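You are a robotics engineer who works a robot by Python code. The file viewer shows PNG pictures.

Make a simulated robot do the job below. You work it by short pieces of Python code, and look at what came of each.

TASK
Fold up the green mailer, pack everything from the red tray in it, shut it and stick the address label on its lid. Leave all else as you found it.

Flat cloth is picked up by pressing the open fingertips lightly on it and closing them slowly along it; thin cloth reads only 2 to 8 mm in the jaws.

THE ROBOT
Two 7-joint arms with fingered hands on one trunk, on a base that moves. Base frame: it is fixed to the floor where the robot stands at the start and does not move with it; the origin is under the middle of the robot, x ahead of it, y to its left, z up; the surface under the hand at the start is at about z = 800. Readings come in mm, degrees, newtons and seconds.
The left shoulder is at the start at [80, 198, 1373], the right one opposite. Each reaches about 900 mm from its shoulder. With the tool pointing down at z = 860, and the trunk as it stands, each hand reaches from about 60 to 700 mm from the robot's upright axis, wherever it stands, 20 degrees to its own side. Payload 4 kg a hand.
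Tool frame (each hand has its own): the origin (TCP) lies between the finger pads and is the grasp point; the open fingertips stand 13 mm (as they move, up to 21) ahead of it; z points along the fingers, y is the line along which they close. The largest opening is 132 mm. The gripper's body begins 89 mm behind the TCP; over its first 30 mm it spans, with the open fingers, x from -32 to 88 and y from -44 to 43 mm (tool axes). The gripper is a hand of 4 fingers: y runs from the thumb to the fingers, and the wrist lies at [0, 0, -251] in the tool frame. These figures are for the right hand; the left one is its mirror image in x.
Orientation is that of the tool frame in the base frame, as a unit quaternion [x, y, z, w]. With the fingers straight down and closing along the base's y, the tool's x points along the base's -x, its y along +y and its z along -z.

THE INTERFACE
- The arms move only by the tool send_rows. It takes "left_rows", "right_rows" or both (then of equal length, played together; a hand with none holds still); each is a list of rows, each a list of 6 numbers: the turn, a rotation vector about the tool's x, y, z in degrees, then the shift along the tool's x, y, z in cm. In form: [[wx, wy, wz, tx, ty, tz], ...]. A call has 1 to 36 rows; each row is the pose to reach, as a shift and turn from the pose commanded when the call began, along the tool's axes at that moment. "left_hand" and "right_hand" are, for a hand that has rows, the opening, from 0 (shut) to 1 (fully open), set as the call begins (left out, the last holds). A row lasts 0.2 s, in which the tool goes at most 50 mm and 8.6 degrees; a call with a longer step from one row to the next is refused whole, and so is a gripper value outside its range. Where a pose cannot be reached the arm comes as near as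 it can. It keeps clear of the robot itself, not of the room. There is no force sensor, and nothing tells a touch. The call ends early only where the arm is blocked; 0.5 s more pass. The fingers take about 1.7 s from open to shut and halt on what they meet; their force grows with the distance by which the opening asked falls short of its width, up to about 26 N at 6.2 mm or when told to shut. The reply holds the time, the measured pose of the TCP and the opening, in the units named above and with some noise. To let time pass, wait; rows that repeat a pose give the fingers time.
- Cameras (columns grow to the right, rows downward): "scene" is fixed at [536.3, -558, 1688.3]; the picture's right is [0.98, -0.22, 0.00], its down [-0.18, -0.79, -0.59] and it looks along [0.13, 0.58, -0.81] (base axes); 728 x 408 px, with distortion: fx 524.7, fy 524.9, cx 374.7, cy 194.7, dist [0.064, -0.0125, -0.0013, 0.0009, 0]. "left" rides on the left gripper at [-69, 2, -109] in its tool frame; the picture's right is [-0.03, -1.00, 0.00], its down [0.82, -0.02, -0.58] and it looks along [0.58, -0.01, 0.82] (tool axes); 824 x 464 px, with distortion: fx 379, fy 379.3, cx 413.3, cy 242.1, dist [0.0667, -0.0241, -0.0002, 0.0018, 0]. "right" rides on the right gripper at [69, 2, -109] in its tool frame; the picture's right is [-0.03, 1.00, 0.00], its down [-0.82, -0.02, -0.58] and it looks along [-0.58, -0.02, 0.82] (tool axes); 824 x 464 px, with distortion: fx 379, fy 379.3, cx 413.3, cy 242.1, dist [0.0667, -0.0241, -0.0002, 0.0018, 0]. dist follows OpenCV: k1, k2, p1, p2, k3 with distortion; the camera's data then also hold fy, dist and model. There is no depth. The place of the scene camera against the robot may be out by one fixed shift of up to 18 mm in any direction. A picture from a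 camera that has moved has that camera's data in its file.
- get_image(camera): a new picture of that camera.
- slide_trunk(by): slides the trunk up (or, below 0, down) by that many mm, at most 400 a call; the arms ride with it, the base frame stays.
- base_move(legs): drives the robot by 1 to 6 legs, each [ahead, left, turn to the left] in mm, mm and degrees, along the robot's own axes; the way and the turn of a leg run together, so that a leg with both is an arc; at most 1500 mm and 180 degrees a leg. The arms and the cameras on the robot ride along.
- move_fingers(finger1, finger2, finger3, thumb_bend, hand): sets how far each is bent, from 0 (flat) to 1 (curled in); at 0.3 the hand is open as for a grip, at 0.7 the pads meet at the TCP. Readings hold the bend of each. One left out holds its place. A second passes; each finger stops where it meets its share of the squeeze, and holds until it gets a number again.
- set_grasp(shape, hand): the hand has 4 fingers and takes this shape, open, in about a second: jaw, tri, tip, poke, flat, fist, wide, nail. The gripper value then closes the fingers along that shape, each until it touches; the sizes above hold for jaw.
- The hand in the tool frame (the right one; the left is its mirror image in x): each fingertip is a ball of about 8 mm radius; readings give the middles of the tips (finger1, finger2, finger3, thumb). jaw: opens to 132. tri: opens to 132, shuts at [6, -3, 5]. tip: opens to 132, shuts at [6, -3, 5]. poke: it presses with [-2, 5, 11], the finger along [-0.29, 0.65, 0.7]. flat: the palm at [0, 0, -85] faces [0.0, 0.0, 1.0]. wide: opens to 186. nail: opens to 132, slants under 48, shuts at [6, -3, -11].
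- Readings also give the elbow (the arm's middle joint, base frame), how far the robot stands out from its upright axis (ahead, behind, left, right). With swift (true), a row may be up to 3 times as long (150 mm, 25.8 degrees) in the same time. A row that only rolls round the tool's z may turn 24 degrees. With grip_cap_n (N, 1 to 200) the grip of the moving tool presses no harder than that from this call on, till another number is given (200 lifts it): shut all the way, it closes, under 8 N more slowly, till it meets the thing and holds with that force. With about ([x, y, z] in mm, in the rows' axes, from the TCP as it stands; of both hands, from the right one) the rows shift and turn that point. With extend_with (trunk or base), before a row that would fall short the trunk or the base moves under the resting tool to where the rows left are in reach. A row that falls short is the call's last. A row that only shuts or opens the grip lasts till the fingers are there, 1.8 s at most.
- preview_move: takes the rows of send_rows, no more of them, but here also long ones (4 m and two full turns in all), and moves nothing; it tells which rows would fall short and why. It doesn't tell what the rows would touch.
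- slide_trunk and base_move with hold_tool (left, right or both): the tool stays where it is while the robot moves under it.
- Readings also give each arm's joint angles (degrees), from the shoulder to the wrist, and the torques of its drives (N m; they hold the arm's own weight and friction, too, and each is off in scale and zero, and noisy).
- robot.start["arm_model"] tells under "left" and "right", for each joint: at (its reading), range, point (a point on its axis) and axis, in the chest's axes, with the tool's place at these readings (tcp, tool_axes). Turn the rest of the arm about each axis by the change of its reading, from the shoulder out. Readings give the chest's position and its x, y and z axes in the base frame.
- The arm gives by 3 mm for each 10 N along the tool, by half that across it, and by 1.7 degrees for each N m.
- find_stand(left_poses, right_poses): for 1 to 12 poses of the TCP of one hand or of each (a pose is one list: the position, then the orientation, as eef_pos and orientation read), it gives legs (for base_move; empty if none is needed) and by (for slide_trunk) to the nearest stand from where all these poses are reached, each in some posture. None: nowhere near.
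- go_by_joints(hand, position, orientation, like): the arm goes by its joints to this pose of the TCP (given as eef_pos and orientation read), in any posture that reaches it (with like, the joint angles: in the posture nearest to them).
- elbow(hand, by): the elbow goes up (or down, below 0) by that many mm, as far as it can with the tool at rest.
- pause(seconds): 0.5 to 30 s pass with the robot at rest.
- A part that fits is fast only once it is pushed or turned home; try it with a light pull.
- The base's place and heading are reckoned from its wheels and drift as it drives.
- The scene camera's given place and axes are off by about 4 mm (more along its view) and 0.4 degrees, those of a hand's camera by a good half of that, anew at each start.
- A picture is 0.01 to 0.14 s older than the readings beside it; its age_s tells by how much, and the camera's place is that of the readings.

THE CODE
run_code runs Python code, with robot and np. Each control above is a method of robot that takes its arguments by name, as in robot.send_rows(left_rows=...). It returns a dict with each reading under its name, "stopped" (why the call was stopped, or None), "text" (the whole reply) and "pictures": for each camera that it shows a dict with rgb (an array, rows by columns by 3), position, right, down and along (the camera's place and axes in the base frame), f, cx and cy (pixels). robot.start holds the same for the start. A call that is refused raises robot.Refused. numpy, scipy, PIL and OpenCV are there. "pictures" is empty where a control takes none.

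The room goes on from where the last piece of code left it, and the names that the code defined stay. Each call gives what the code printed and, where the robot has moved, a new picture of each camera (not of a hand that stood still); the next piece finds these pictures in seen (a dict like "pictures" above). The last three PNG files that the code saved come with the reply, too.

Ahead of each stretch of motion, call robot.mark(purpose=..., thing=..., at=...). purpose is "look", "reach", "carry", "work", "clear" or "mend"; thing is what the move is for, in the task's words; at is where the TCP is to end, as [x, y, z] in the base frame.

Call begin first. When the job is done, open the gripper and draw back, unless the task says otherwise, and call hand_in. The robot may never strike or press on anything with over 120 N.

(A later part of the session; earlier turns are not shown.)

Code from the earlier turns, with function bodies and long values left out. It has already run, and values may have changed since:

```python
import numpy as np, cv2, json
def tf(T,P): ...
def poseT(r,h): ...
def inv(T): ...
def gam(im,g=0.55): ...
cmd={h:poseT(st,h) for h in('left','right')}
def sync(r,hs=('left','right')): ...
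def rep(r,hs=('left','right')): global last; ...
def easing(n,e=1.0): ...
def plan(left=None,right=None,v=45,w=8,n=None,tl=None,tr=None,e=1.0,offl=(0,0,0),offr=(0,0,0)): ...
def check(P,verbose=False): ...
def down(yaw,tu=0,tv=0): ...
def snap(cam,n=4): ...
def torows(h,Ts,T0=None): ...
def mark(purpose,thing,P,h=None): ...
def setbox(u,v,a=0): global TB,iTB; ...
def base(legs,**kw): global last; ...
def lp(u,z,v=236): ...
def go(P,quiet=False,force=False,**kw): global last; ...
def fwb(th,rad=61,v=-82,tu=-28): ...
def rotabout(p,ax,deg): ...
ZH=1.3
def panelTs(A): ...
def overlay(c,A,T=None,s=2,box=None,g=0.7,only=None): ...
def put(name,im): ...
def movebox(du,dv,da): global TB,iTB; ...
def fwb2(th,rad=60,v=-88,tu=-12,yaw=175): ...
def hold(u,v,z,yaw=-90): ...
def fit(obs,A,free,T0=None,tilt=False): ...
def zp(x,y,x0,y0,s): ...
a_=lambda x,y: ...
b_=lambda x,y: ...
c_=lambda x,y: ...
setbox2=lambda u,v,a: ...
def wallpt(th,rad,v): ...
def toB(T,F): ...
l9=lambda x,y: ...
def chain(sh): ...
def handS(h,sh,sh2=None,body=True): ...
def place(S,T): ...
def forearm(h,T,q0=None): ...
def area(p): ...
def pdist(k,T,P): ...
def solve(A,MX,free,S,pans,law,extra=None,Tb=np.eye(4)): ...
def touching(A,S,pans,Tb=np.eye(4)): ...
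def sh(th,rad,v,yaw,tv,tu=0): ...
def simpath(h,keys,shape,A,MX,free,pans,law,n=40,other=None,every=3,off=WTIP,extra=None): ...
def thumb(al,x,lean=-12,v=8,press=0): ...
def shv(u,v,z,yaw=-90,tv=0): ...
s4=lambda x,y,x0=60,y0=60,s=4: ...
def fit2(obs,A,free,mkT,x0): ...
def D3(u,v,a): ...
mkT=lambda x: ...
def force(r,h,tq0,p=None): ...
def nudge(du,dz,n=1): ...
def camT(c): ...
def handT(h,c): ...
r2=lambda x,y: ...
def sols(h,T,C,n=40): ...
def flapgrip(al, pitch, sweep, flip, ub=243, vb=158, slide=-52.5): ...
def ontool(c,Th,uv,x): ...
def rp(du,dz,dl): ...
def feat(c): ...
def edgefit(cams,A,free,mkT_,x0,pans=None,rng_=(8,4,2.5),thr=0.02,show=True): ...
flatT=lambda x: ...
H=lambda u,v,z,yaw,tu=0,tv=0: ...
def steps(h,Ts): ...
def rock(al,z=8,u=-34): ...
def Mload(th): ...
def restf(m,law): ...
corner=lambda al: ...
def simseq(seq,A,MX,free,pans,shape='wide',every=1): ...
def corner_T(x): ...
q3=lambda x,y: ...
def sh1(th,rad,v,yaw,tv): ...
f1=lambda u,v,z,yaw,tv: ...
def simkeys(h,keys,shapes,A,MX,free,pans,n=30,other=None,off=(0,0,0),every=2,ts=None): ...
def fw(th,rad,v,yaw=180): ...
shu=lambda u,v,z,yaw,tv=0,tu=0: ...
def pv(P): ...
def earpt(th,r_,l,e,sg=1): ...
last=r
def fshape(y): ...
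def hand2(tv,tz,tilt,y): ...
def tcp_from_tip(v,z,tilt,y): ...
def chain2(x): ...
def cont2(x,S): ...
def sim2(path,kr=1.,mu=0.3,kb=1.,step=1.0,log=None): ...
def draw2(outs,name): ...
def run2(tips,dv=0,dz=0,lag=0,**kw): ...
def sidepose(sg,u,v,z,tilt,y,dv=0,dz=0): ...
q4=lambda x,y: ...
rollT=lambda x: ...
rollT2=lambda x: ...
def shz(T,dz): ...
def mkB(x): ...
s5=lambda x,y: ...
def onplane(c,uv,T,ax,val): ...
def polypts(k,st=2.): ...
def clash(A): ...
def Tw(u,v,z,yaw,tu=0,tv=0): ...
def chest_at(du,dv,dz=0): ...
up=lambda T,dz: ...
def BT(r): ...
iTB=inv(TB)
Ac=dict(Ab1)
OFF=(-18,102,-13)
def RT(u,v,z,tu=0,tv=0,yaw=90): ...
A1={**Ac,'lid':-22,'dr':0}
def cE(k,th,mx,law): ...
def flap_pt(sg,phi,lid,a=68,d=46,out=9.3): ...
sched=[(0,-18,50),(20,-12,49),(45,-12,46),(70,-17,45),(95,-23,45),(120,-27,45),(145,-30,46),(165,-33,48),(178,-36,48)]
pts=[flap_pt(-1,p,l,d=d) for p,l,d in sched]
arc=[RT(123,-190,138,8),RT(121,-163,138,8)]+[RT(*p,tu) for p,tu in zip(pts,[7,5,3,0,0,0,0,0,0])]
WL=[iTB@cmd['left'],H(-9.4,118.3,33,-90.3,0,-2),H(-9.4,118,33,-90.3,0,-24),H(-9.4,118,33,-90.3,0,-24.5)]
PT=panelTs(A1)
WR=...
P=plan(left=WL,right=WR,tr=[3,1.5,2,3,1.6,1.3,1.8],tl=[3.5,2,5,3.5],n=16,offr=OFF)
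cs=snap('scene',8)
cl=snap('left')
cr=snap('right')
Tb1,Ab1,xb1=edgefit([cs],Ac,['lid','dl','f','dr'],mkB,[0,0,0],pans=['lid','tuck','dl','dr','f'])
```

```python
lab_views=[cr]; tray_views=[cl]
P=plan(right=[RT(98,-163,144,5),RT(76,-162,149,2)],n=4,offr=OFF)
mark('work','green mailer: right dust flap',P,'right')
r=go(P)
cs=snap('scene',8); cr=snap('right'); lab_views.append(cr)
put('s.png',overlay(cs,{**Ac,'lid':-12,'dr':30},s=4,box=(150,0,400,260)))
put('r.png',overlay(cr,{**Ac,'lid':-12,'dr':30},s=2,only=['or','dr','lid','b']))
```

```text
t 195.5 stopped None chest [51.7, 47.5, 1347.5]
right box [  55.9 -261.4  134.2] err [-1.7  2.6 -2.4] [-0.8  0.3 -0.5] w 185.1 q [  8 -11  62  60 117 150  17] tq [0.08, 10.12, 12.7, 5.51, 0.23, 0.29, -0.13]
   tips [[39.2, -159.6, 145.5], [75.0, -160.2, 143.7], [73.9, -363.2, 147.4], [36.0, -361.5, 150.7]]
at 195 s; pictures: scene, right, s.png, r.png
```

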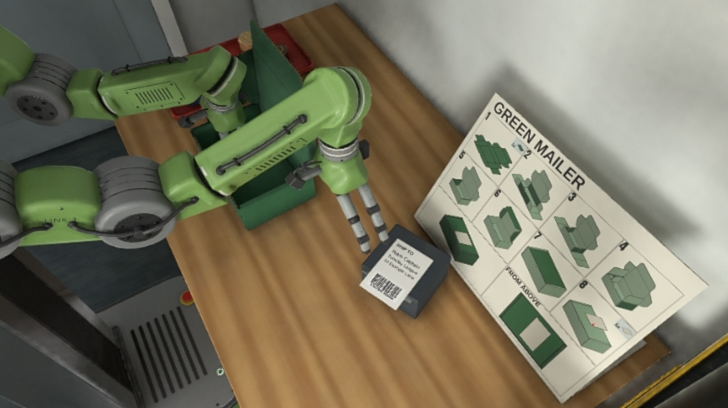

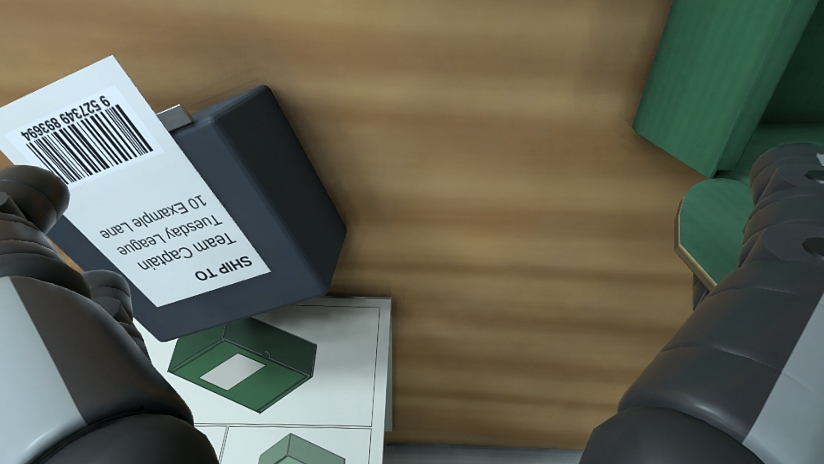

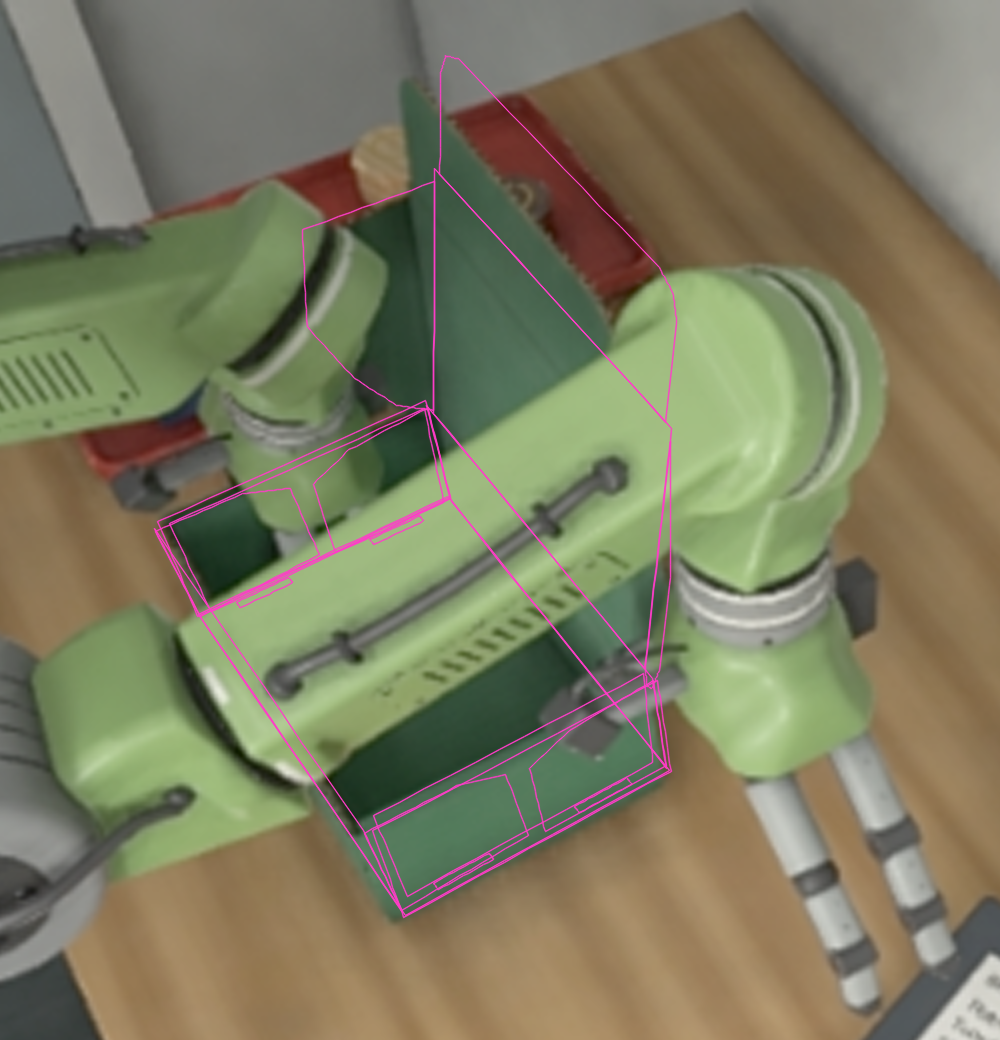

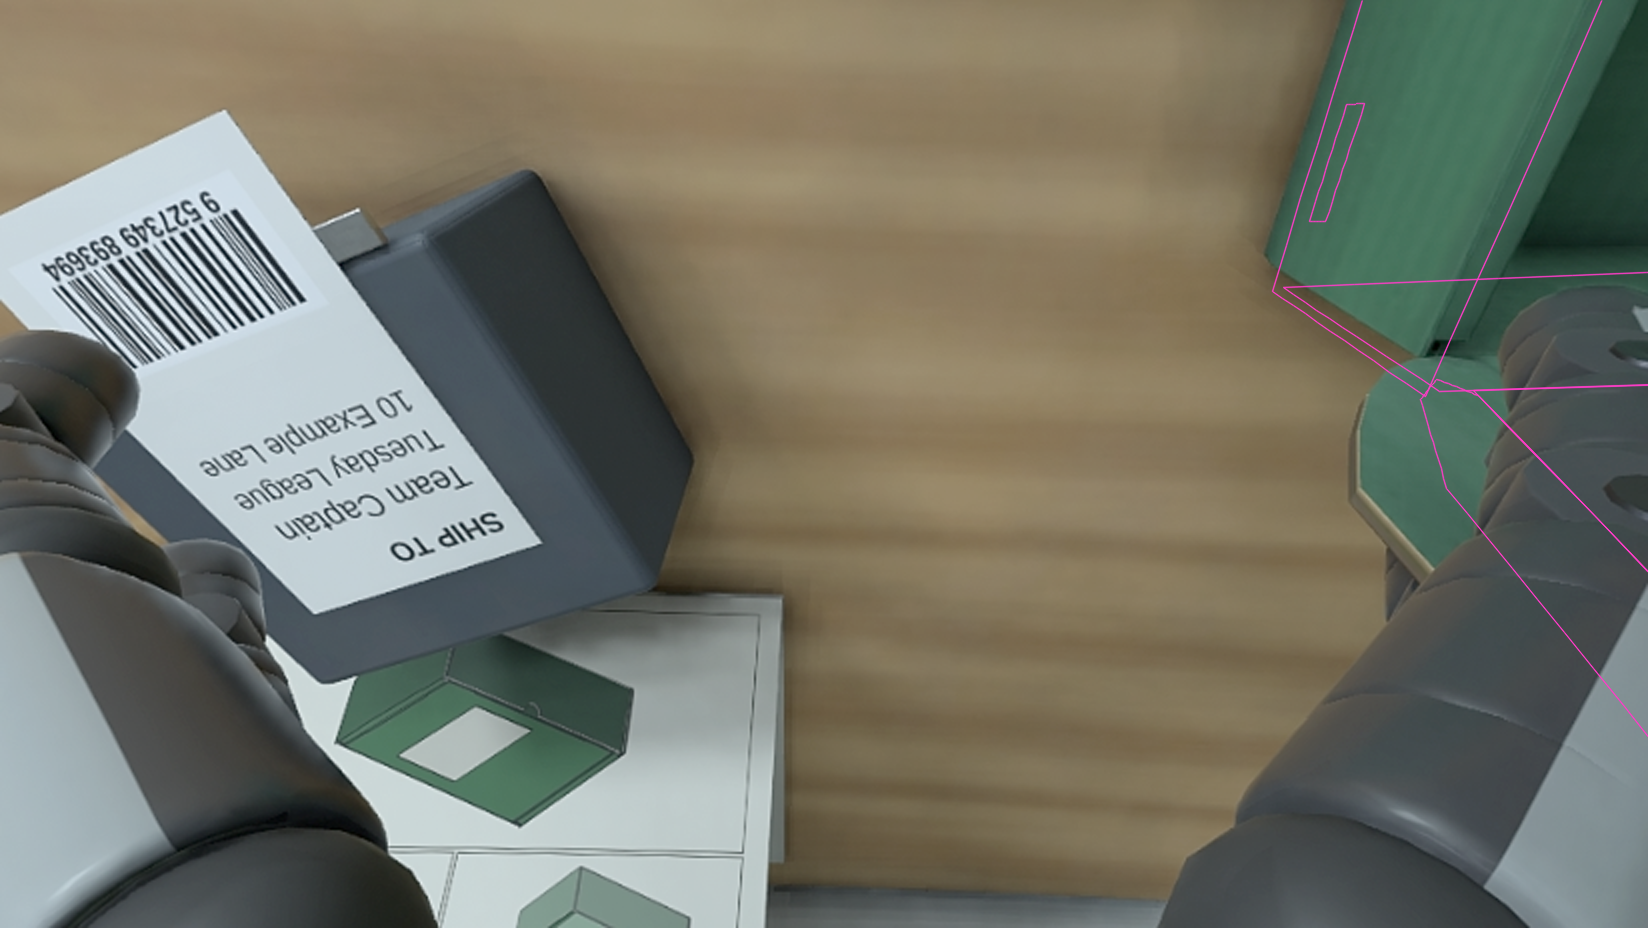

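```python
cl=snap('left')
sx=lambda x,y:s4(x,y,150,0)
obs=[(cr,'base',(78,-121.7,0),r2(1266,256)),(cr,'or',(78,-196,0),r2(1420,357)),(cr,'dr',(215,-175,2.5),r2(1357,487)),(cr,'dr',(180,-152,2.5),r2(1368,397)),
     (cs,'base',(-78,-121.7,0),sx(393,921)),(cs,'base',(78,-121.7,0),sx(664,778)),(cs,'tuck',(367,100),sx(403,86)),(cs,'lid',(302,110),sx(408,195))]
T2,A2,x2=fit2(obs,{**Ac,'lid':-5,'dr':12},['lid','dr'],mkB,[-5,0,-3])
T3,A3,x3=edgefit([cs],{**A2,'dl':76},['lid','f'],mkB,x2,pans=['lid','tuck','f'])
put('s.png',overlay(cs,A2,T=T2,s=4,box=(150,0,400,260)))
put('r.png',overlay(cr,A2,T=T2,s=2,only=['or','dr','lid','b'])[:, 1000:])
put('l.png',overlay(cl,A2,T=T2,s=1,only=['ol','il','dl','lid','b']))
r=robot.get_image(camera='left'); rep(r) if 'left_eef_pos' in r else print(r.keys())
```

```text
pose [-6.4 -1.2 -1.4] {'lid': -6.3, 'dr': 9.8} res [-0.6  1.6  0.3  0.7 -1.4  0.3  0.3 -1.7 -1.5  1.8 -1.1  2.1 -0.8 -3.5
 -1.1 -3.5]
pose [-6.8 -7.1 -1.5] {'lid': -6.0, 'f': 89.1} n 33 med 0.41
dict_keys(['stopped', 'text', 'taken', 'pictures'])
at 195 s; pictures: s.png, r.png, l.png
```

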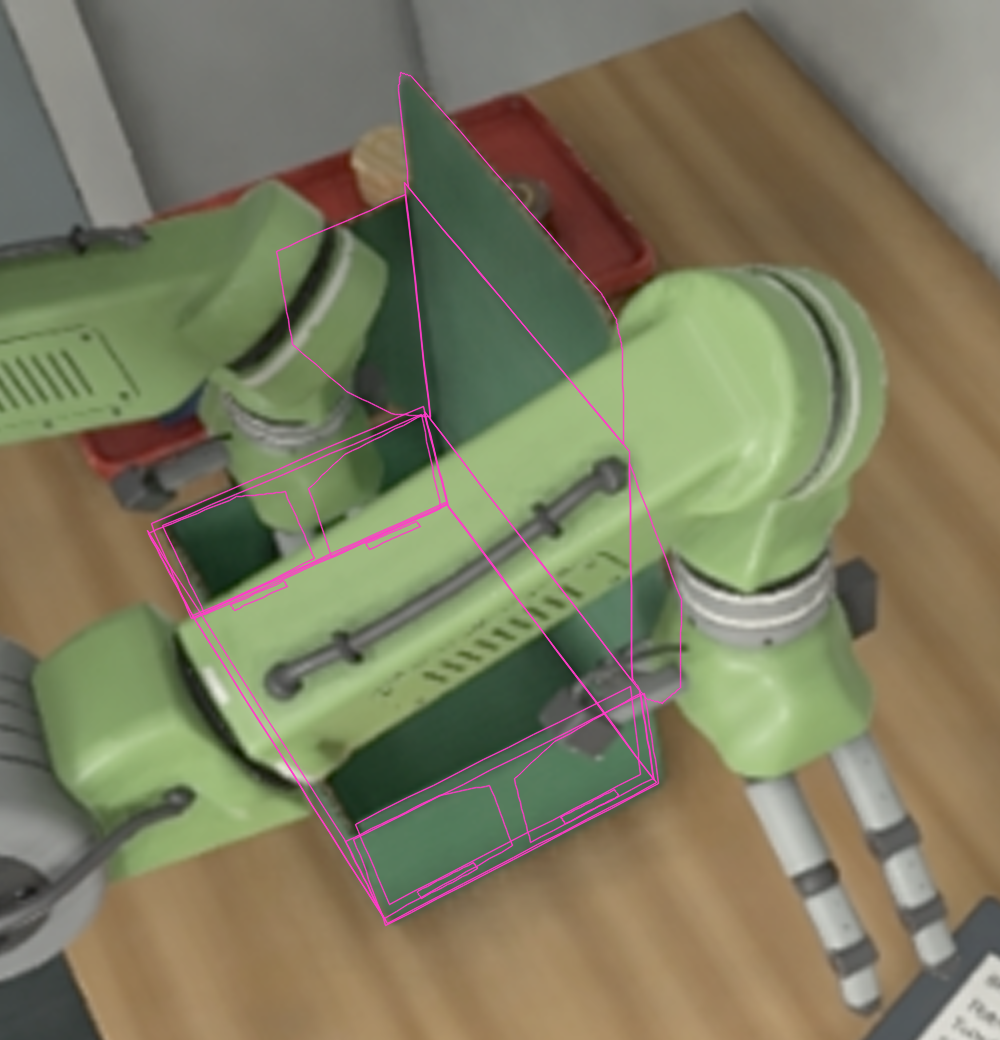

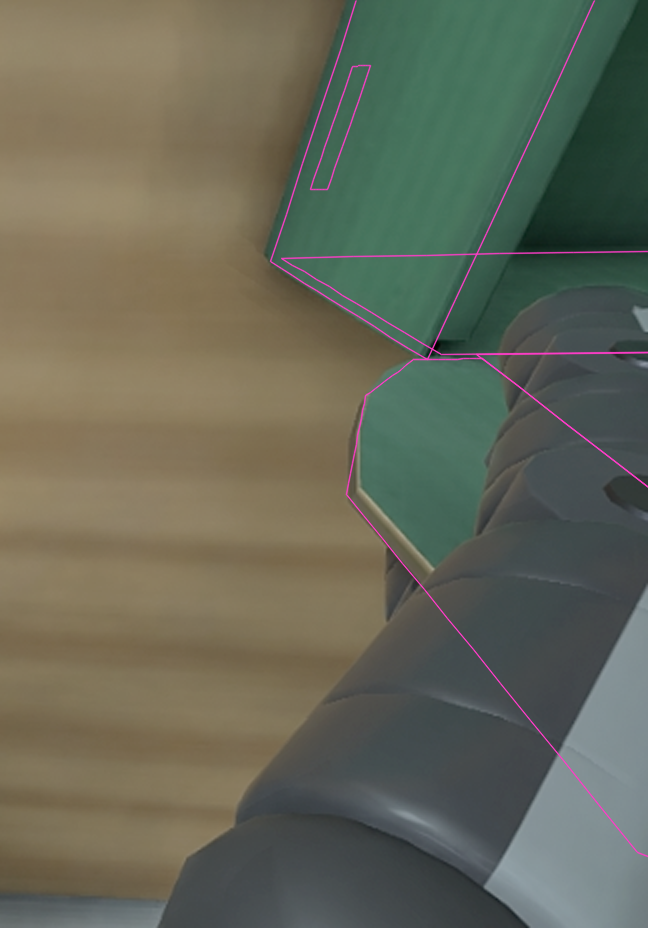

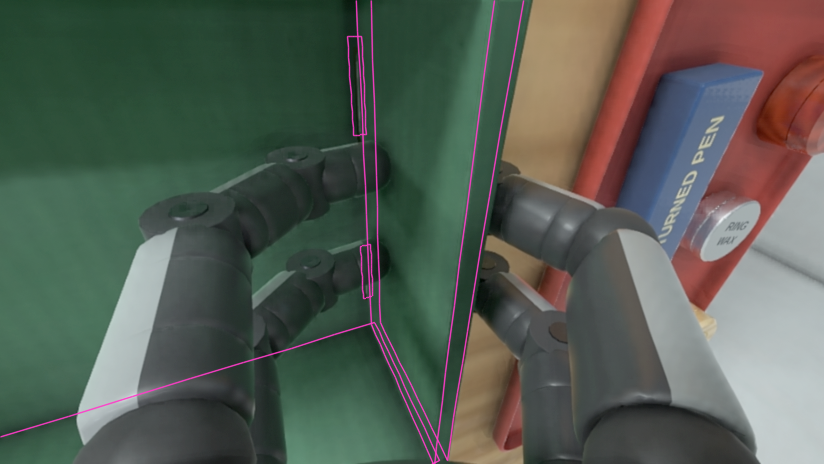

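```python
P=plan(right=[RT(49,-160,146,0)],n=3,offr=OFF)
mark('work','green mailer: right dust flap',P,'right')
r=go(P)
cs=snap('scene',8); cr=snap('right'); lab_views.append(cr)
put('s.png',overlay(cs,{**Ac,'lid':0,'dr':30},T=T2,s=4,box=(150,0,400,260)))
put('r.png',overlay(cr,{**Ac,'lid':0,'dr':30},T=T2,s=2,only=['or','dr','lid','b']))
```

```text
t 196.6 stopped None chest [51.6, 47.4, 1347.5]
right box [  29.1 -259.1  130.3] err [-1.9  2.9 -2.7] [-0.4  0.1 -0.8] w 185.4 q [  9 -18  64  68 118 149  17] tq [-0.44, 6.21, 11.18, 4.51, 0.4, 0.51, -0.44]
   tips [[12.4, -157.4, 141.6], [49.1, -157.1, 142.4], [46.2, -361.1, 143.6], [8.1, -359.2, 145.4]]
at 197 s; pictures: scene, right, s.png, r.png
```

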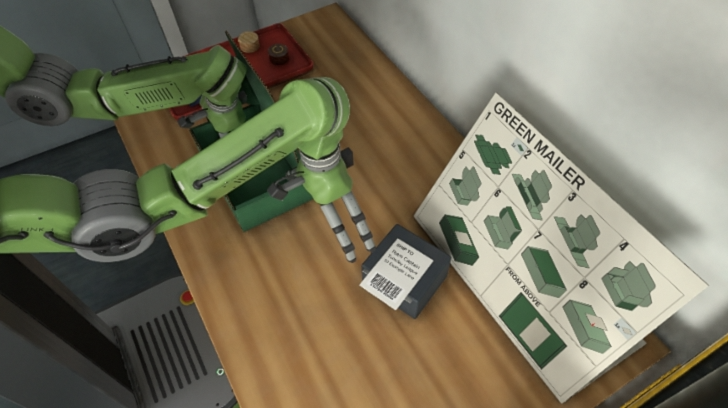

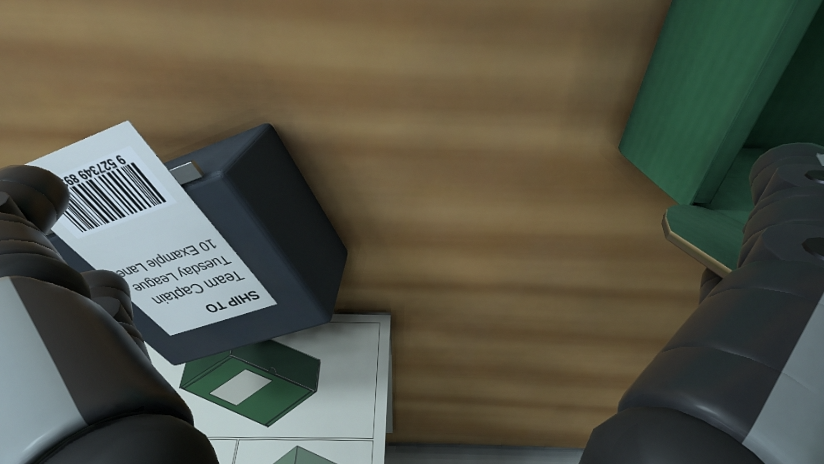

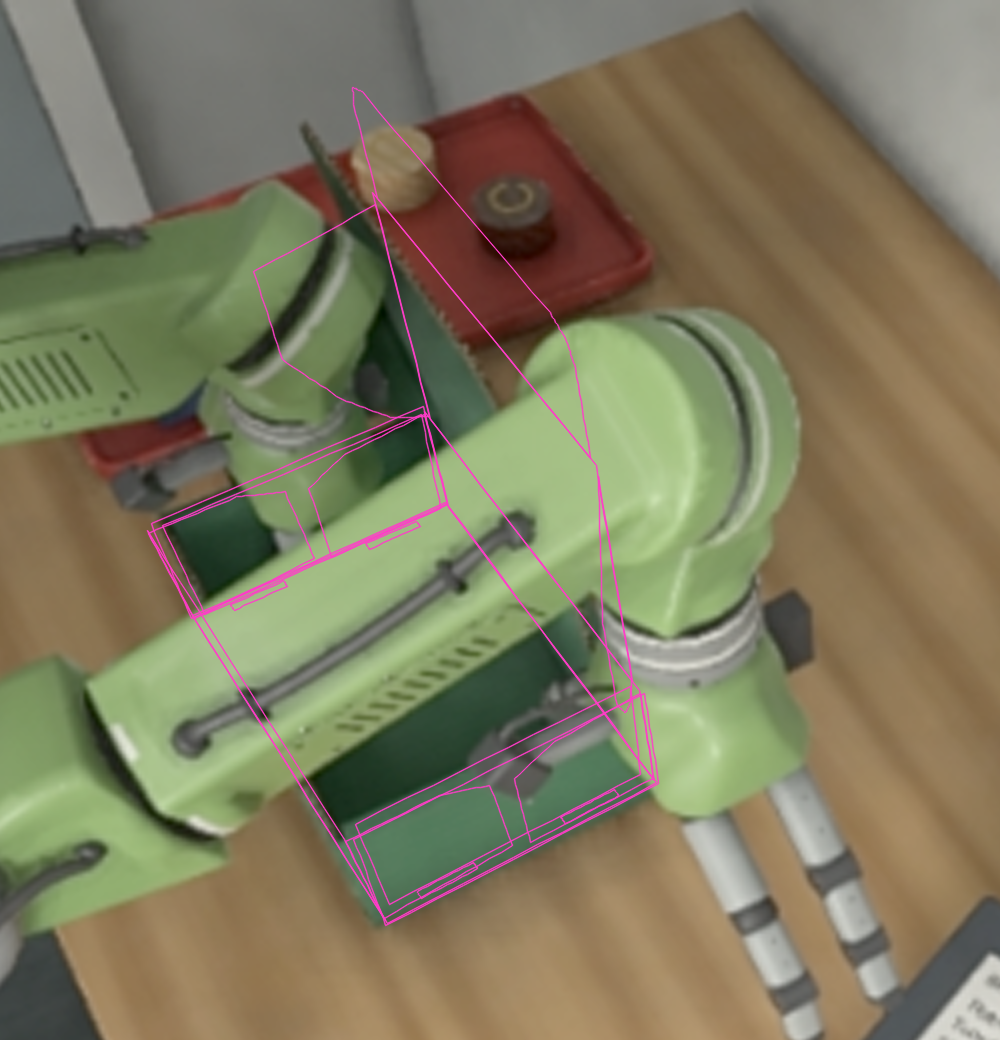

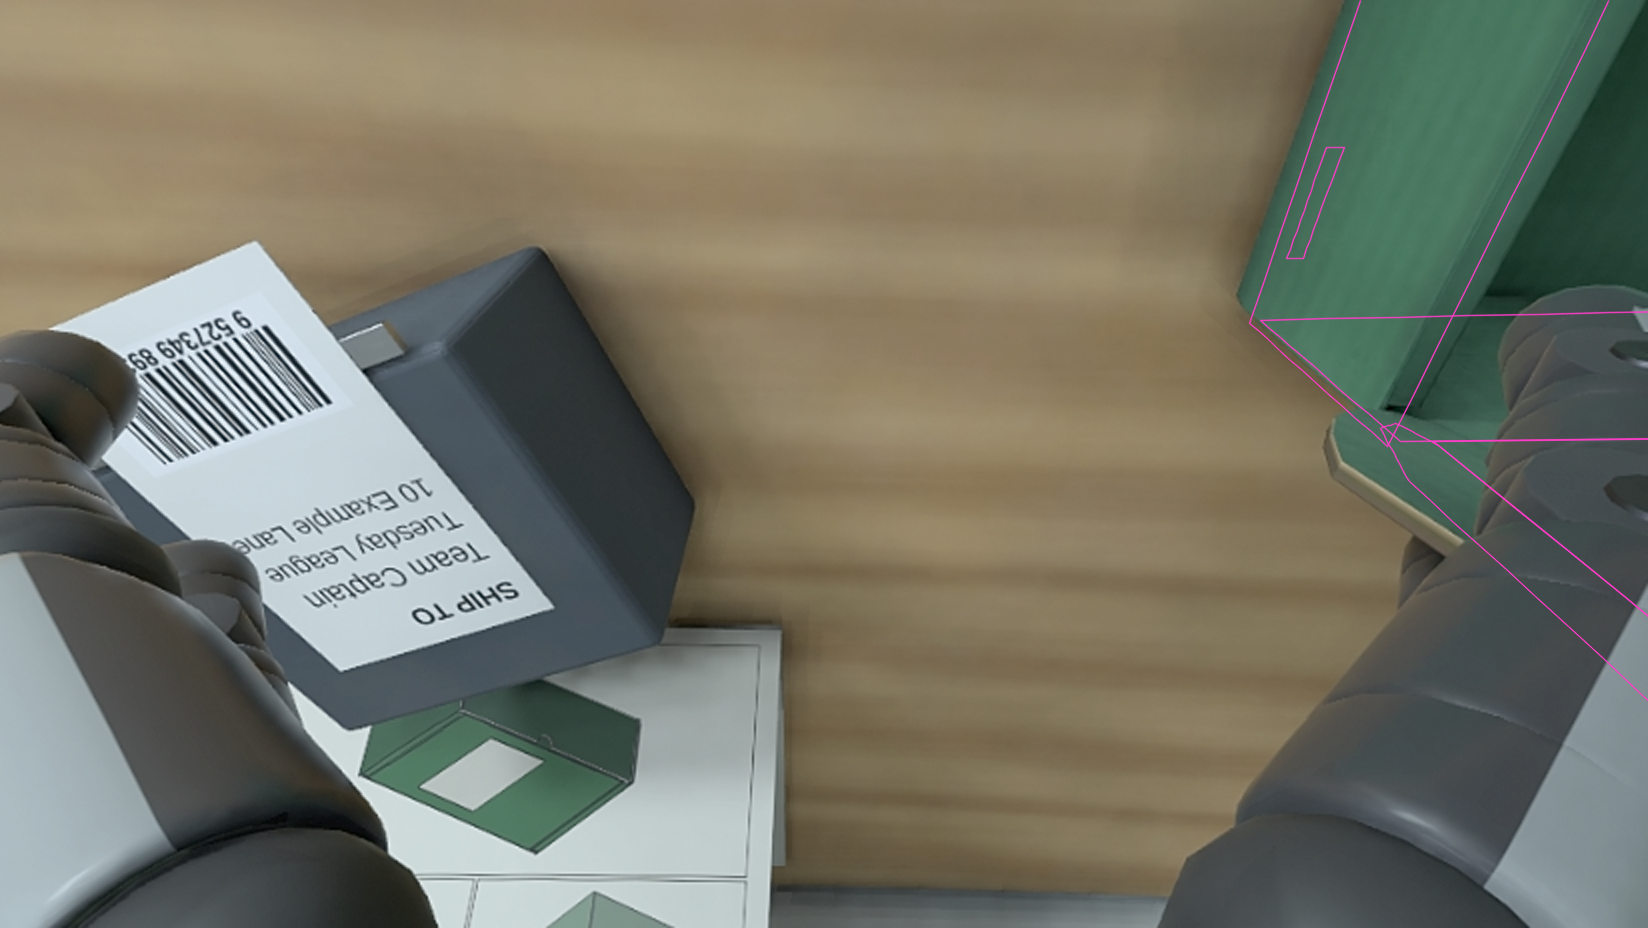

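```python
cl=snap('left')
obs=[(cr,'base',(78,-121.7,0),r2(1238,297)),(cr,'or',(78,-196,0),r2(1381,408)),(cr,'dr',(215,-175,2.5),r2(1335,466)),(cr,'dr',(180,-152,2.5),r2(1335,422)),
     (cs,'base',(-78,-121.7,0),sx(379,927)),(cs,'tuck',(367,100),sx(304,125))]
T2,A2,x2=fit2(obs,{**Ac,'lid':8,'dr':14},['lid','dr'],mkB,[-10,0,-3])
put('s.png',overlay(cs,A2,T=T2,s=4,box=(150,0,400,260)))
put('r.png',overlay(cr,A2,T=T2,s=2,only=['or','dr','lid','b'])[:, 1000:])
put('l.png',overlay(cl,A2,T=T2,s=2,only=['ol','il','dl','lid','b']))
TLn=handT('left',cl); Sl=place(np.vstack([handS('left','j0'),[[40,0,-108,10],[40,0,-126,10]]]),inv(T2)@TLn); PT=panelTs(A2)
print({k:round(float((pdist(k,PT[k],Sl[:,:3])-Sl[:,3]).min()),1) for k in('dl','lid','tuck')})
print(last['left_joint torques'],tf(iTB@poseT(last,'left'),last['left_fingertips']).round(1),last['left_width'])
```

```text
pose [-8.6 -1.4 -4.4] {'lid': 8.3, 'dr': 10.2} res [ 0.2 -0.4 -0.9  2.3 -0.7  0.6  0.3 -1.4 -2.9  0.9 -1.2 -2.3]
{'dl': -11.2, 'lid': 8.4, 'tuck': -4.0}
[-0.76, 6.24, 8.09, 4.14, 0.25, -0.01, 0.47] [[-26.2 105.2  29.9]
 [ 10.1 103.4  29.2]
 [ 10.4 122.6  37.1]
 [-26.8 125.1  38.6]] 19.1
at 197 s; pictures: s.png, r.png, l.png
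```

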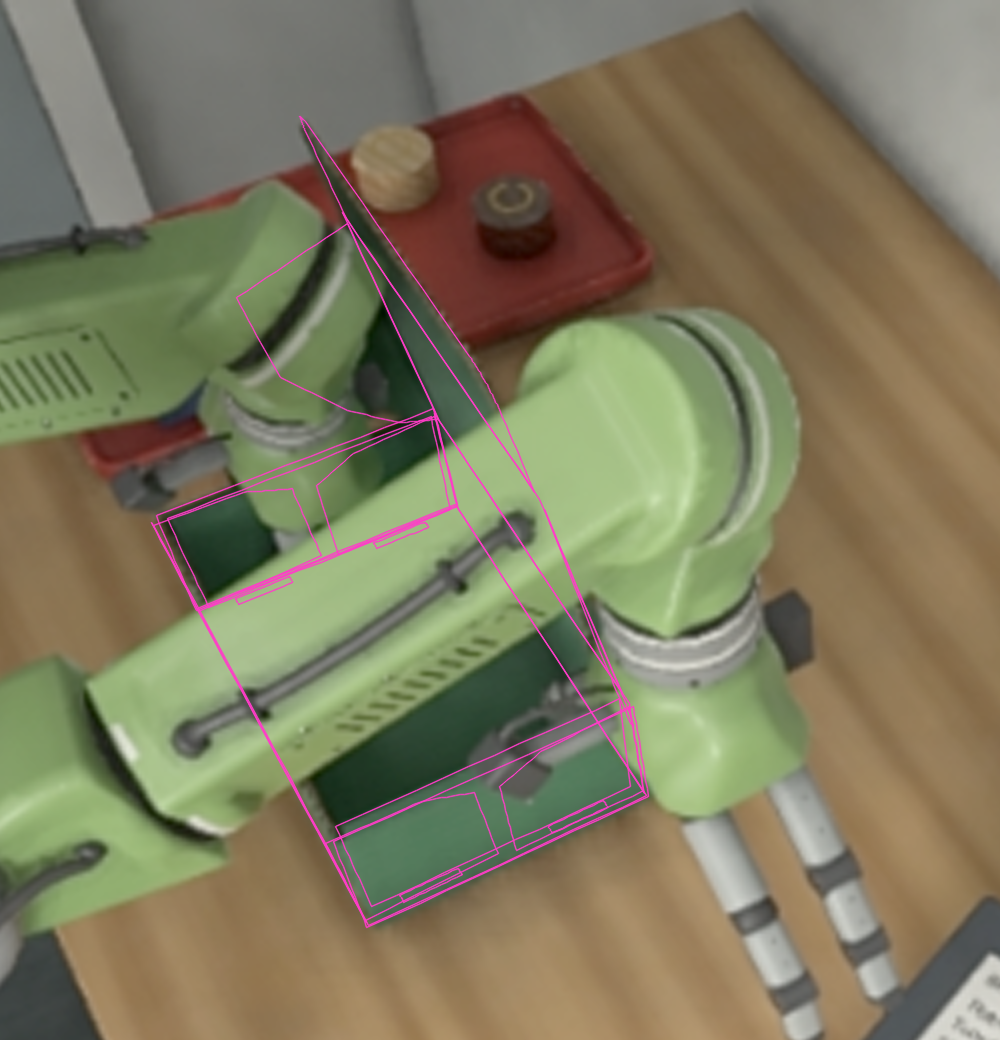

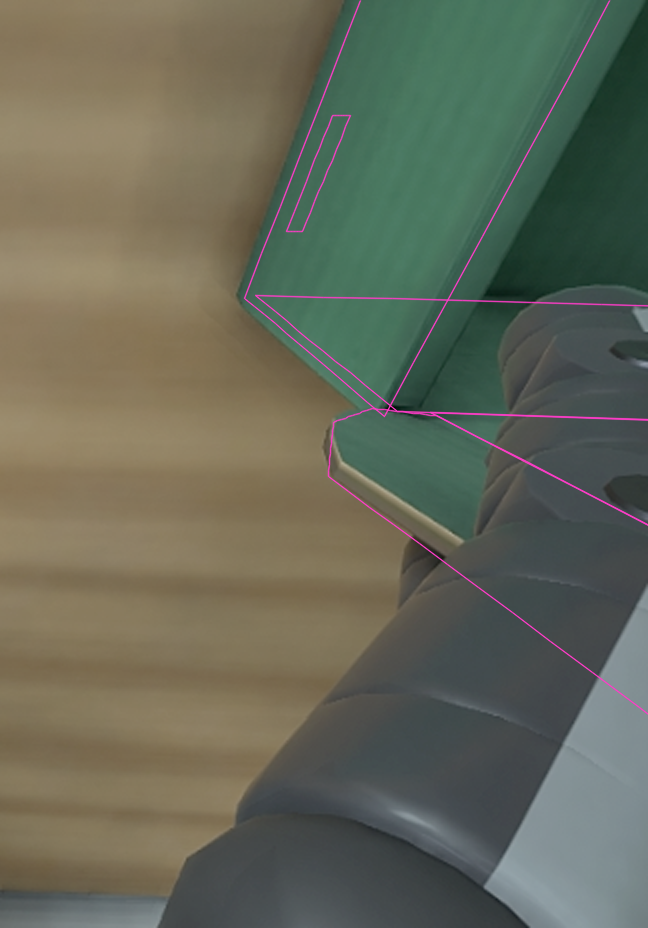

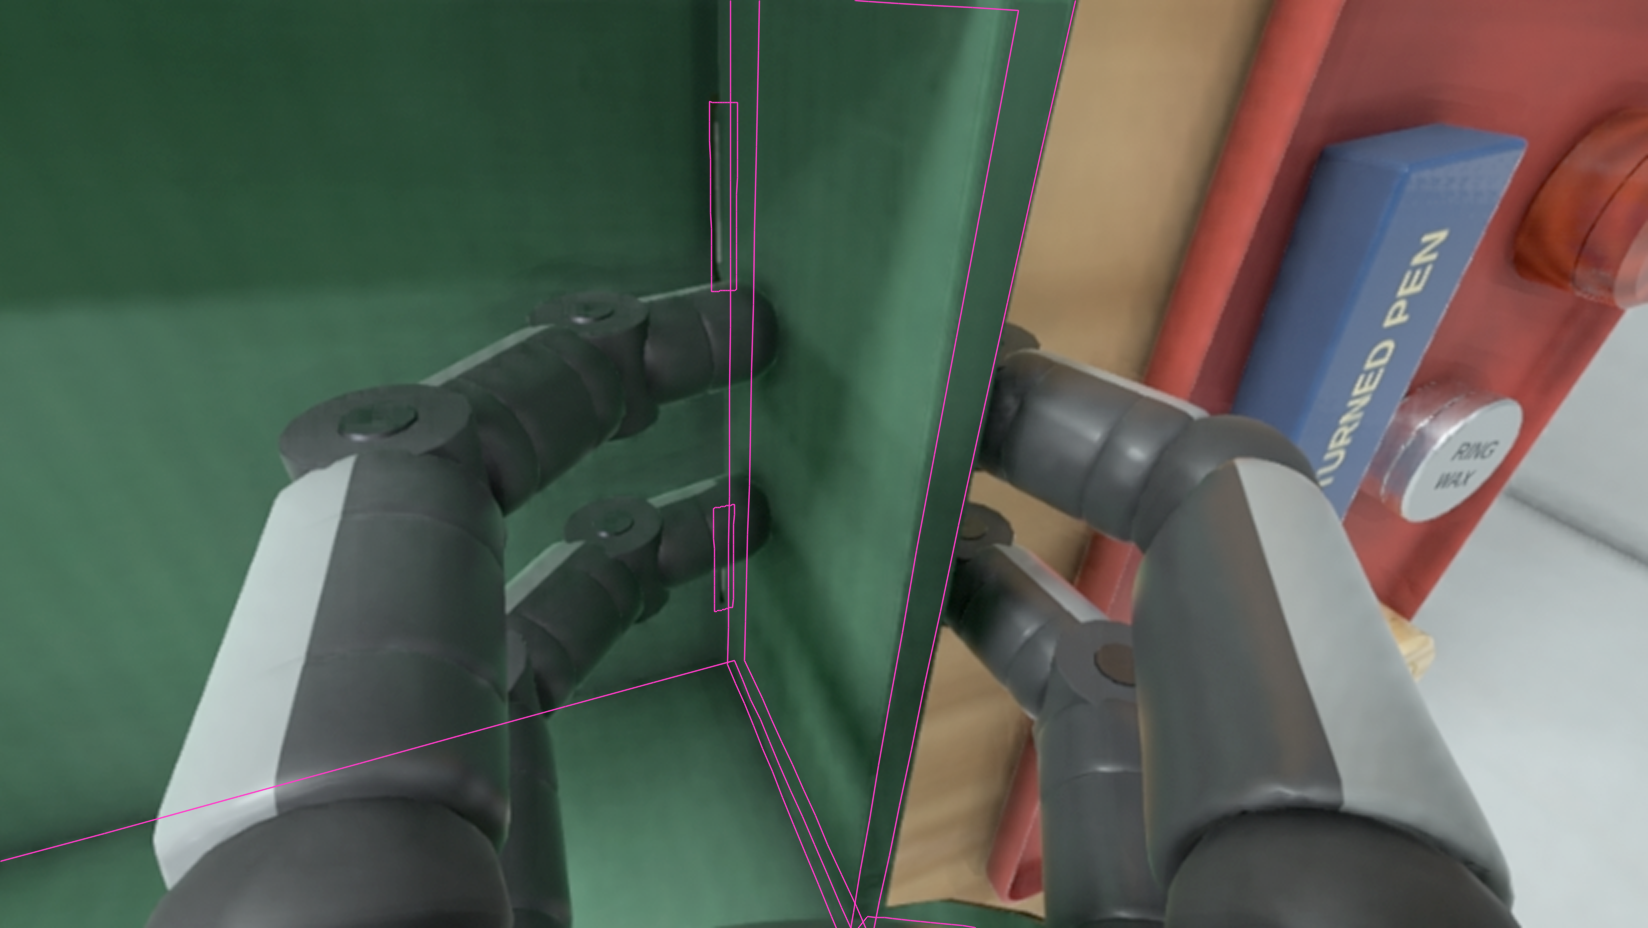

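```python
P=plan(right=[RT(25,-158,144,0)],n=3,offr=OFF)
mark('work','green mailer: right dust flap',P,'right')
r=go(P)
cs=snap('scene',8); cr=snap('right'); lab_views.append(cr); cl=snap('left')
put('s.png',overlay(cs,{**A2,'dr':35},T=T2,s=4,box=(150,0,400,260)))
put('r.png',overlay(cr,{**A2,'dr':35},T=T2,s=2,only=['or','dr','lid','b']))
put('l.png',overlay(cl,A2,T=T2,s=1,only=['ol','il','dl','lid','b']))
print(last['left_joint torques'],tf(iTB@poseT(last,'left'),last['left_fingertips']).round(1),last['left_width'])
```

```text
t 197.7 stopped None chest [51.6, 47.4, 1347.5]
right box [   4.9 -258.8  130.6] err [-2.1  1.2 -0.4] [-0.1  0.  -1.3] w 186.2 q [ 10 -24  65  73 118 150  16] tq [-0.93, 3.71, 9.66, 4.05, 0.42, 0.62, -0.64]
   tips [[-10.6, -155.3, 143.7], [25.9, -157.1, 143.3], [21.0, -361.0, 143.3], [-17.1, -358.8, 145.1]]
[-0.65, 7.34, 8.76, 4.28, 0.18, 0.3, 0.66] [[-27.2 107.   29.9]
 [  8.6 101.7  28.4]
 [  9.5 121.6  38.6]
 [-26.6 126.5  39.2]] 19.7
at 198 s; pictures: scene, right, s.png, r.png, l.png
```

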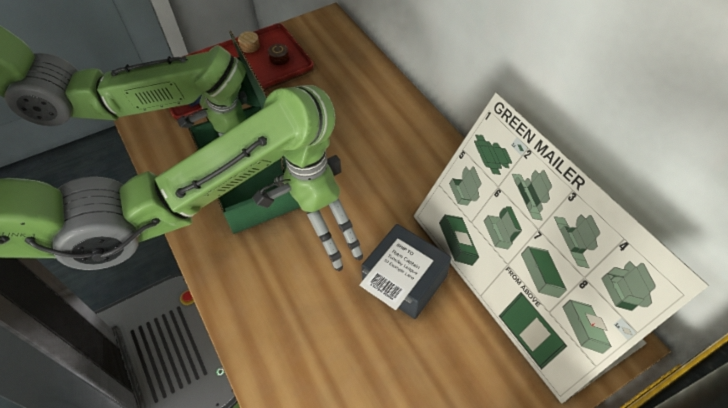

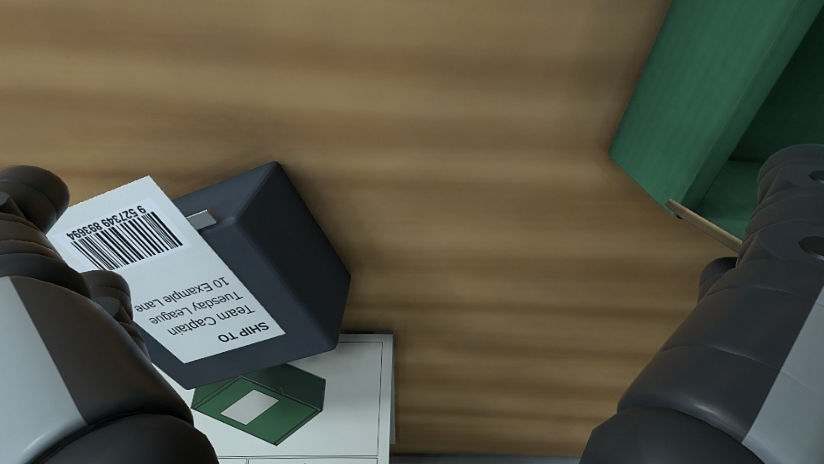

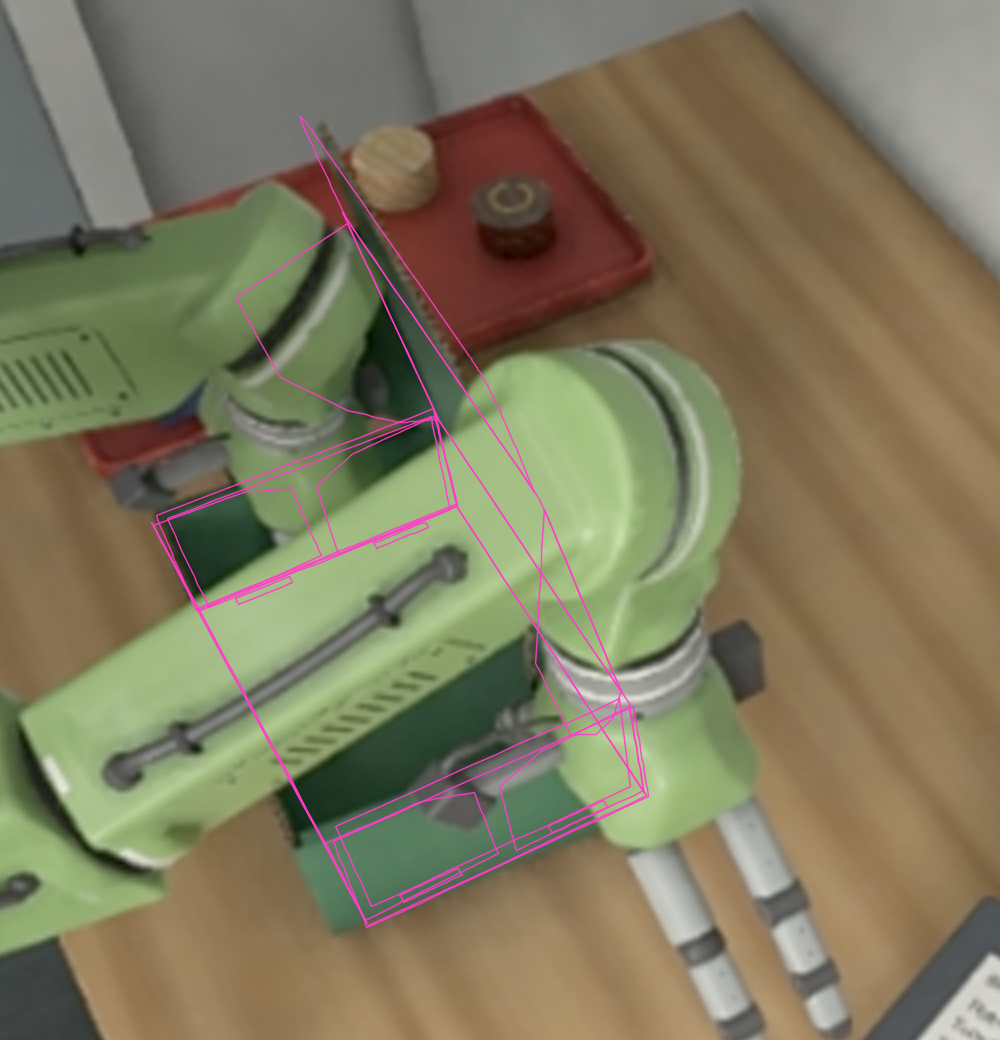

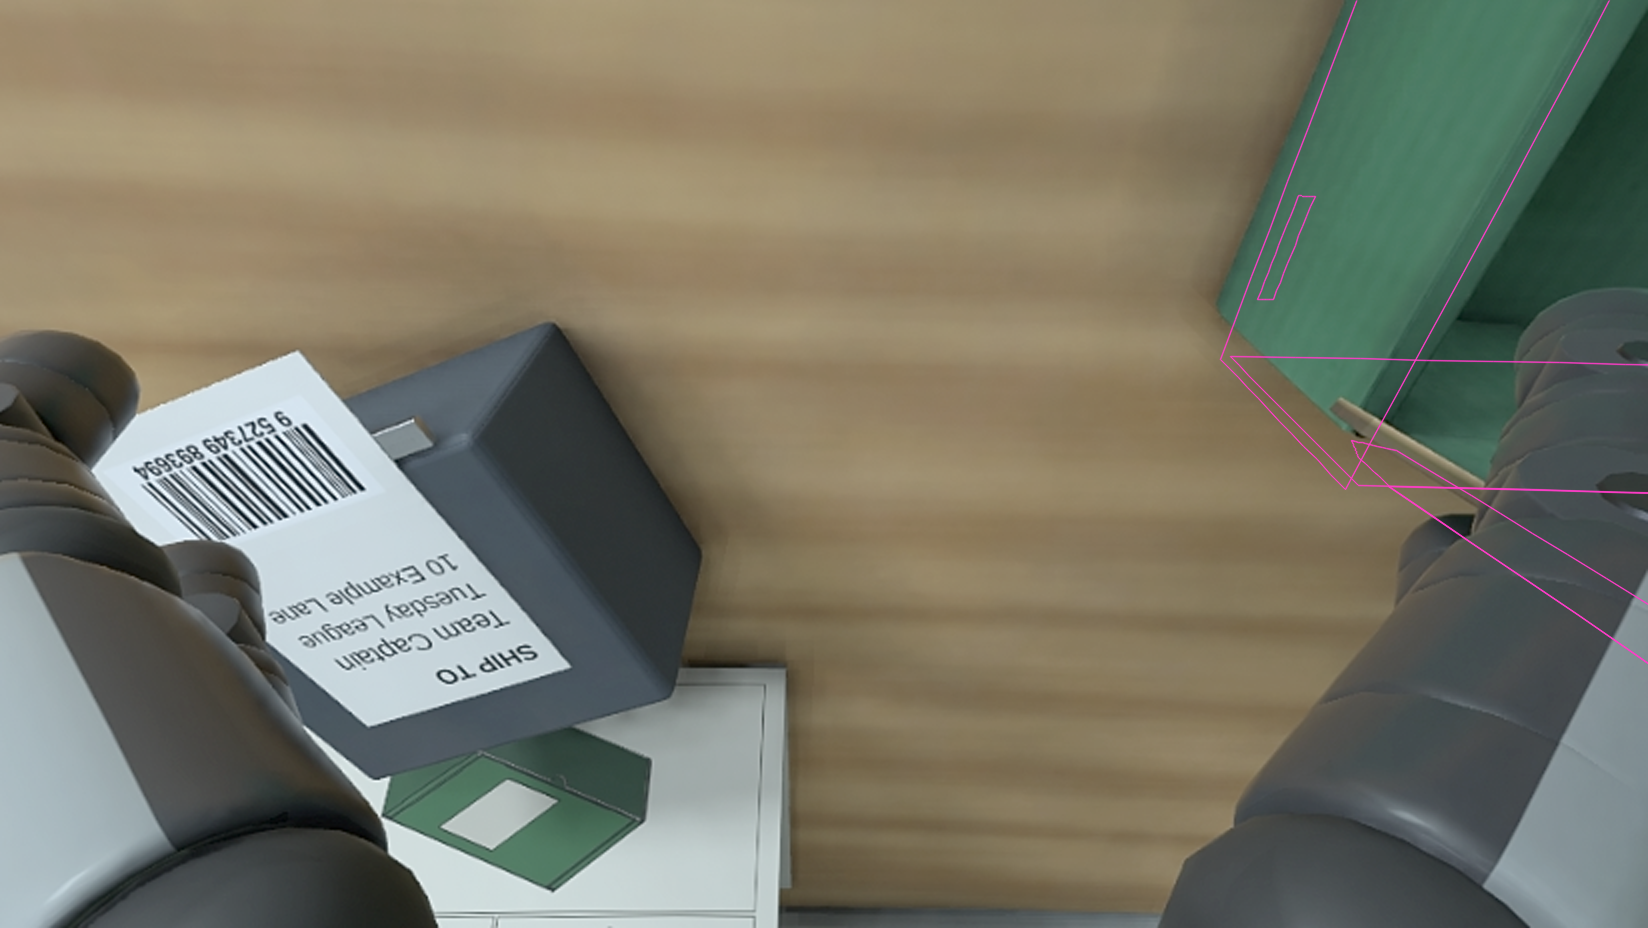

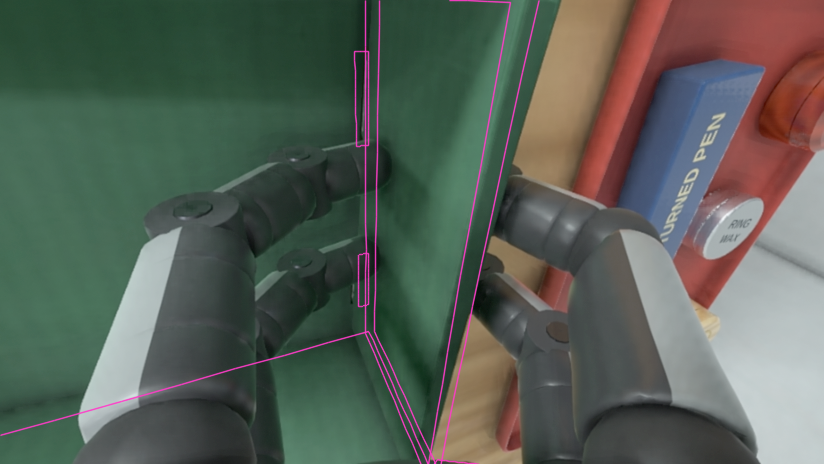

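```python
cr=snap('right',10)
put('r.png',cv2.resize(gam(cr['rgb'],0.5)[140:300,600:780],None,fx=6,fy=6,interpolation=cv2.INTER_CUBIC))
put('r1.png',np.hstack([cv2.resize(gam(c['rgb'],0.5)[y-50:y+60,x-70:x+50],None,fx=5,fy=5,interpolation=cv2.INTER_CUBIC) for c,(x,y) in zip(lab_views[:3],[(772,118),(715,178),(692,205)])]))
obs=[(cr,'base',(78,-121.7,0),r2(1218,306)),(cr,'dr',(215,-175,ZH),r2(1338,403)),(cr,'dr',(240,-175,ZH),r2(1400,440)),
     (cs,'base',(-78,-121.7,0),sx(335,934)),(cs,'or',(-78,-196,0),sx(293,850)),(cs,'tuck',(367,100),sx(322,127)),(cl,'base',(56.5,114),(353,297)),(cl,'base',(-25,114),(364,137))]
T2,A2,x2=fit2(obs[:2]+obs[3:],{**Ac,'lid':8,'dr':18},['lid','dr'],mkB,[-18,0,-8])
put('r2.png',overlay(cr,A2,T=T2,s=2,only=['or','dr','lid','b'])[:, 1000:])
print(tf(inv(T2)@poseT(last,'right'),last['right_fingertips']).round(1))
```

```text
pose [-19.6  -2.3  -8.2] {'lid': 6.1, 'dr': 22.1} res [-1.5 -1.3  3.2  3.1 -1.5  2.1 -0.   1.2 -2.8 -2.3 -0.8  2.8 -1.3 -0.3]
[[  30.8 -150.1  143.7]
 [  67.1 -146.7  143.3]
 [  91.3 -349.3  143.3]
 [  53.3 -352.5  145.1]]
at 198 s; pictures: r.png, r1.png, r2.png
```

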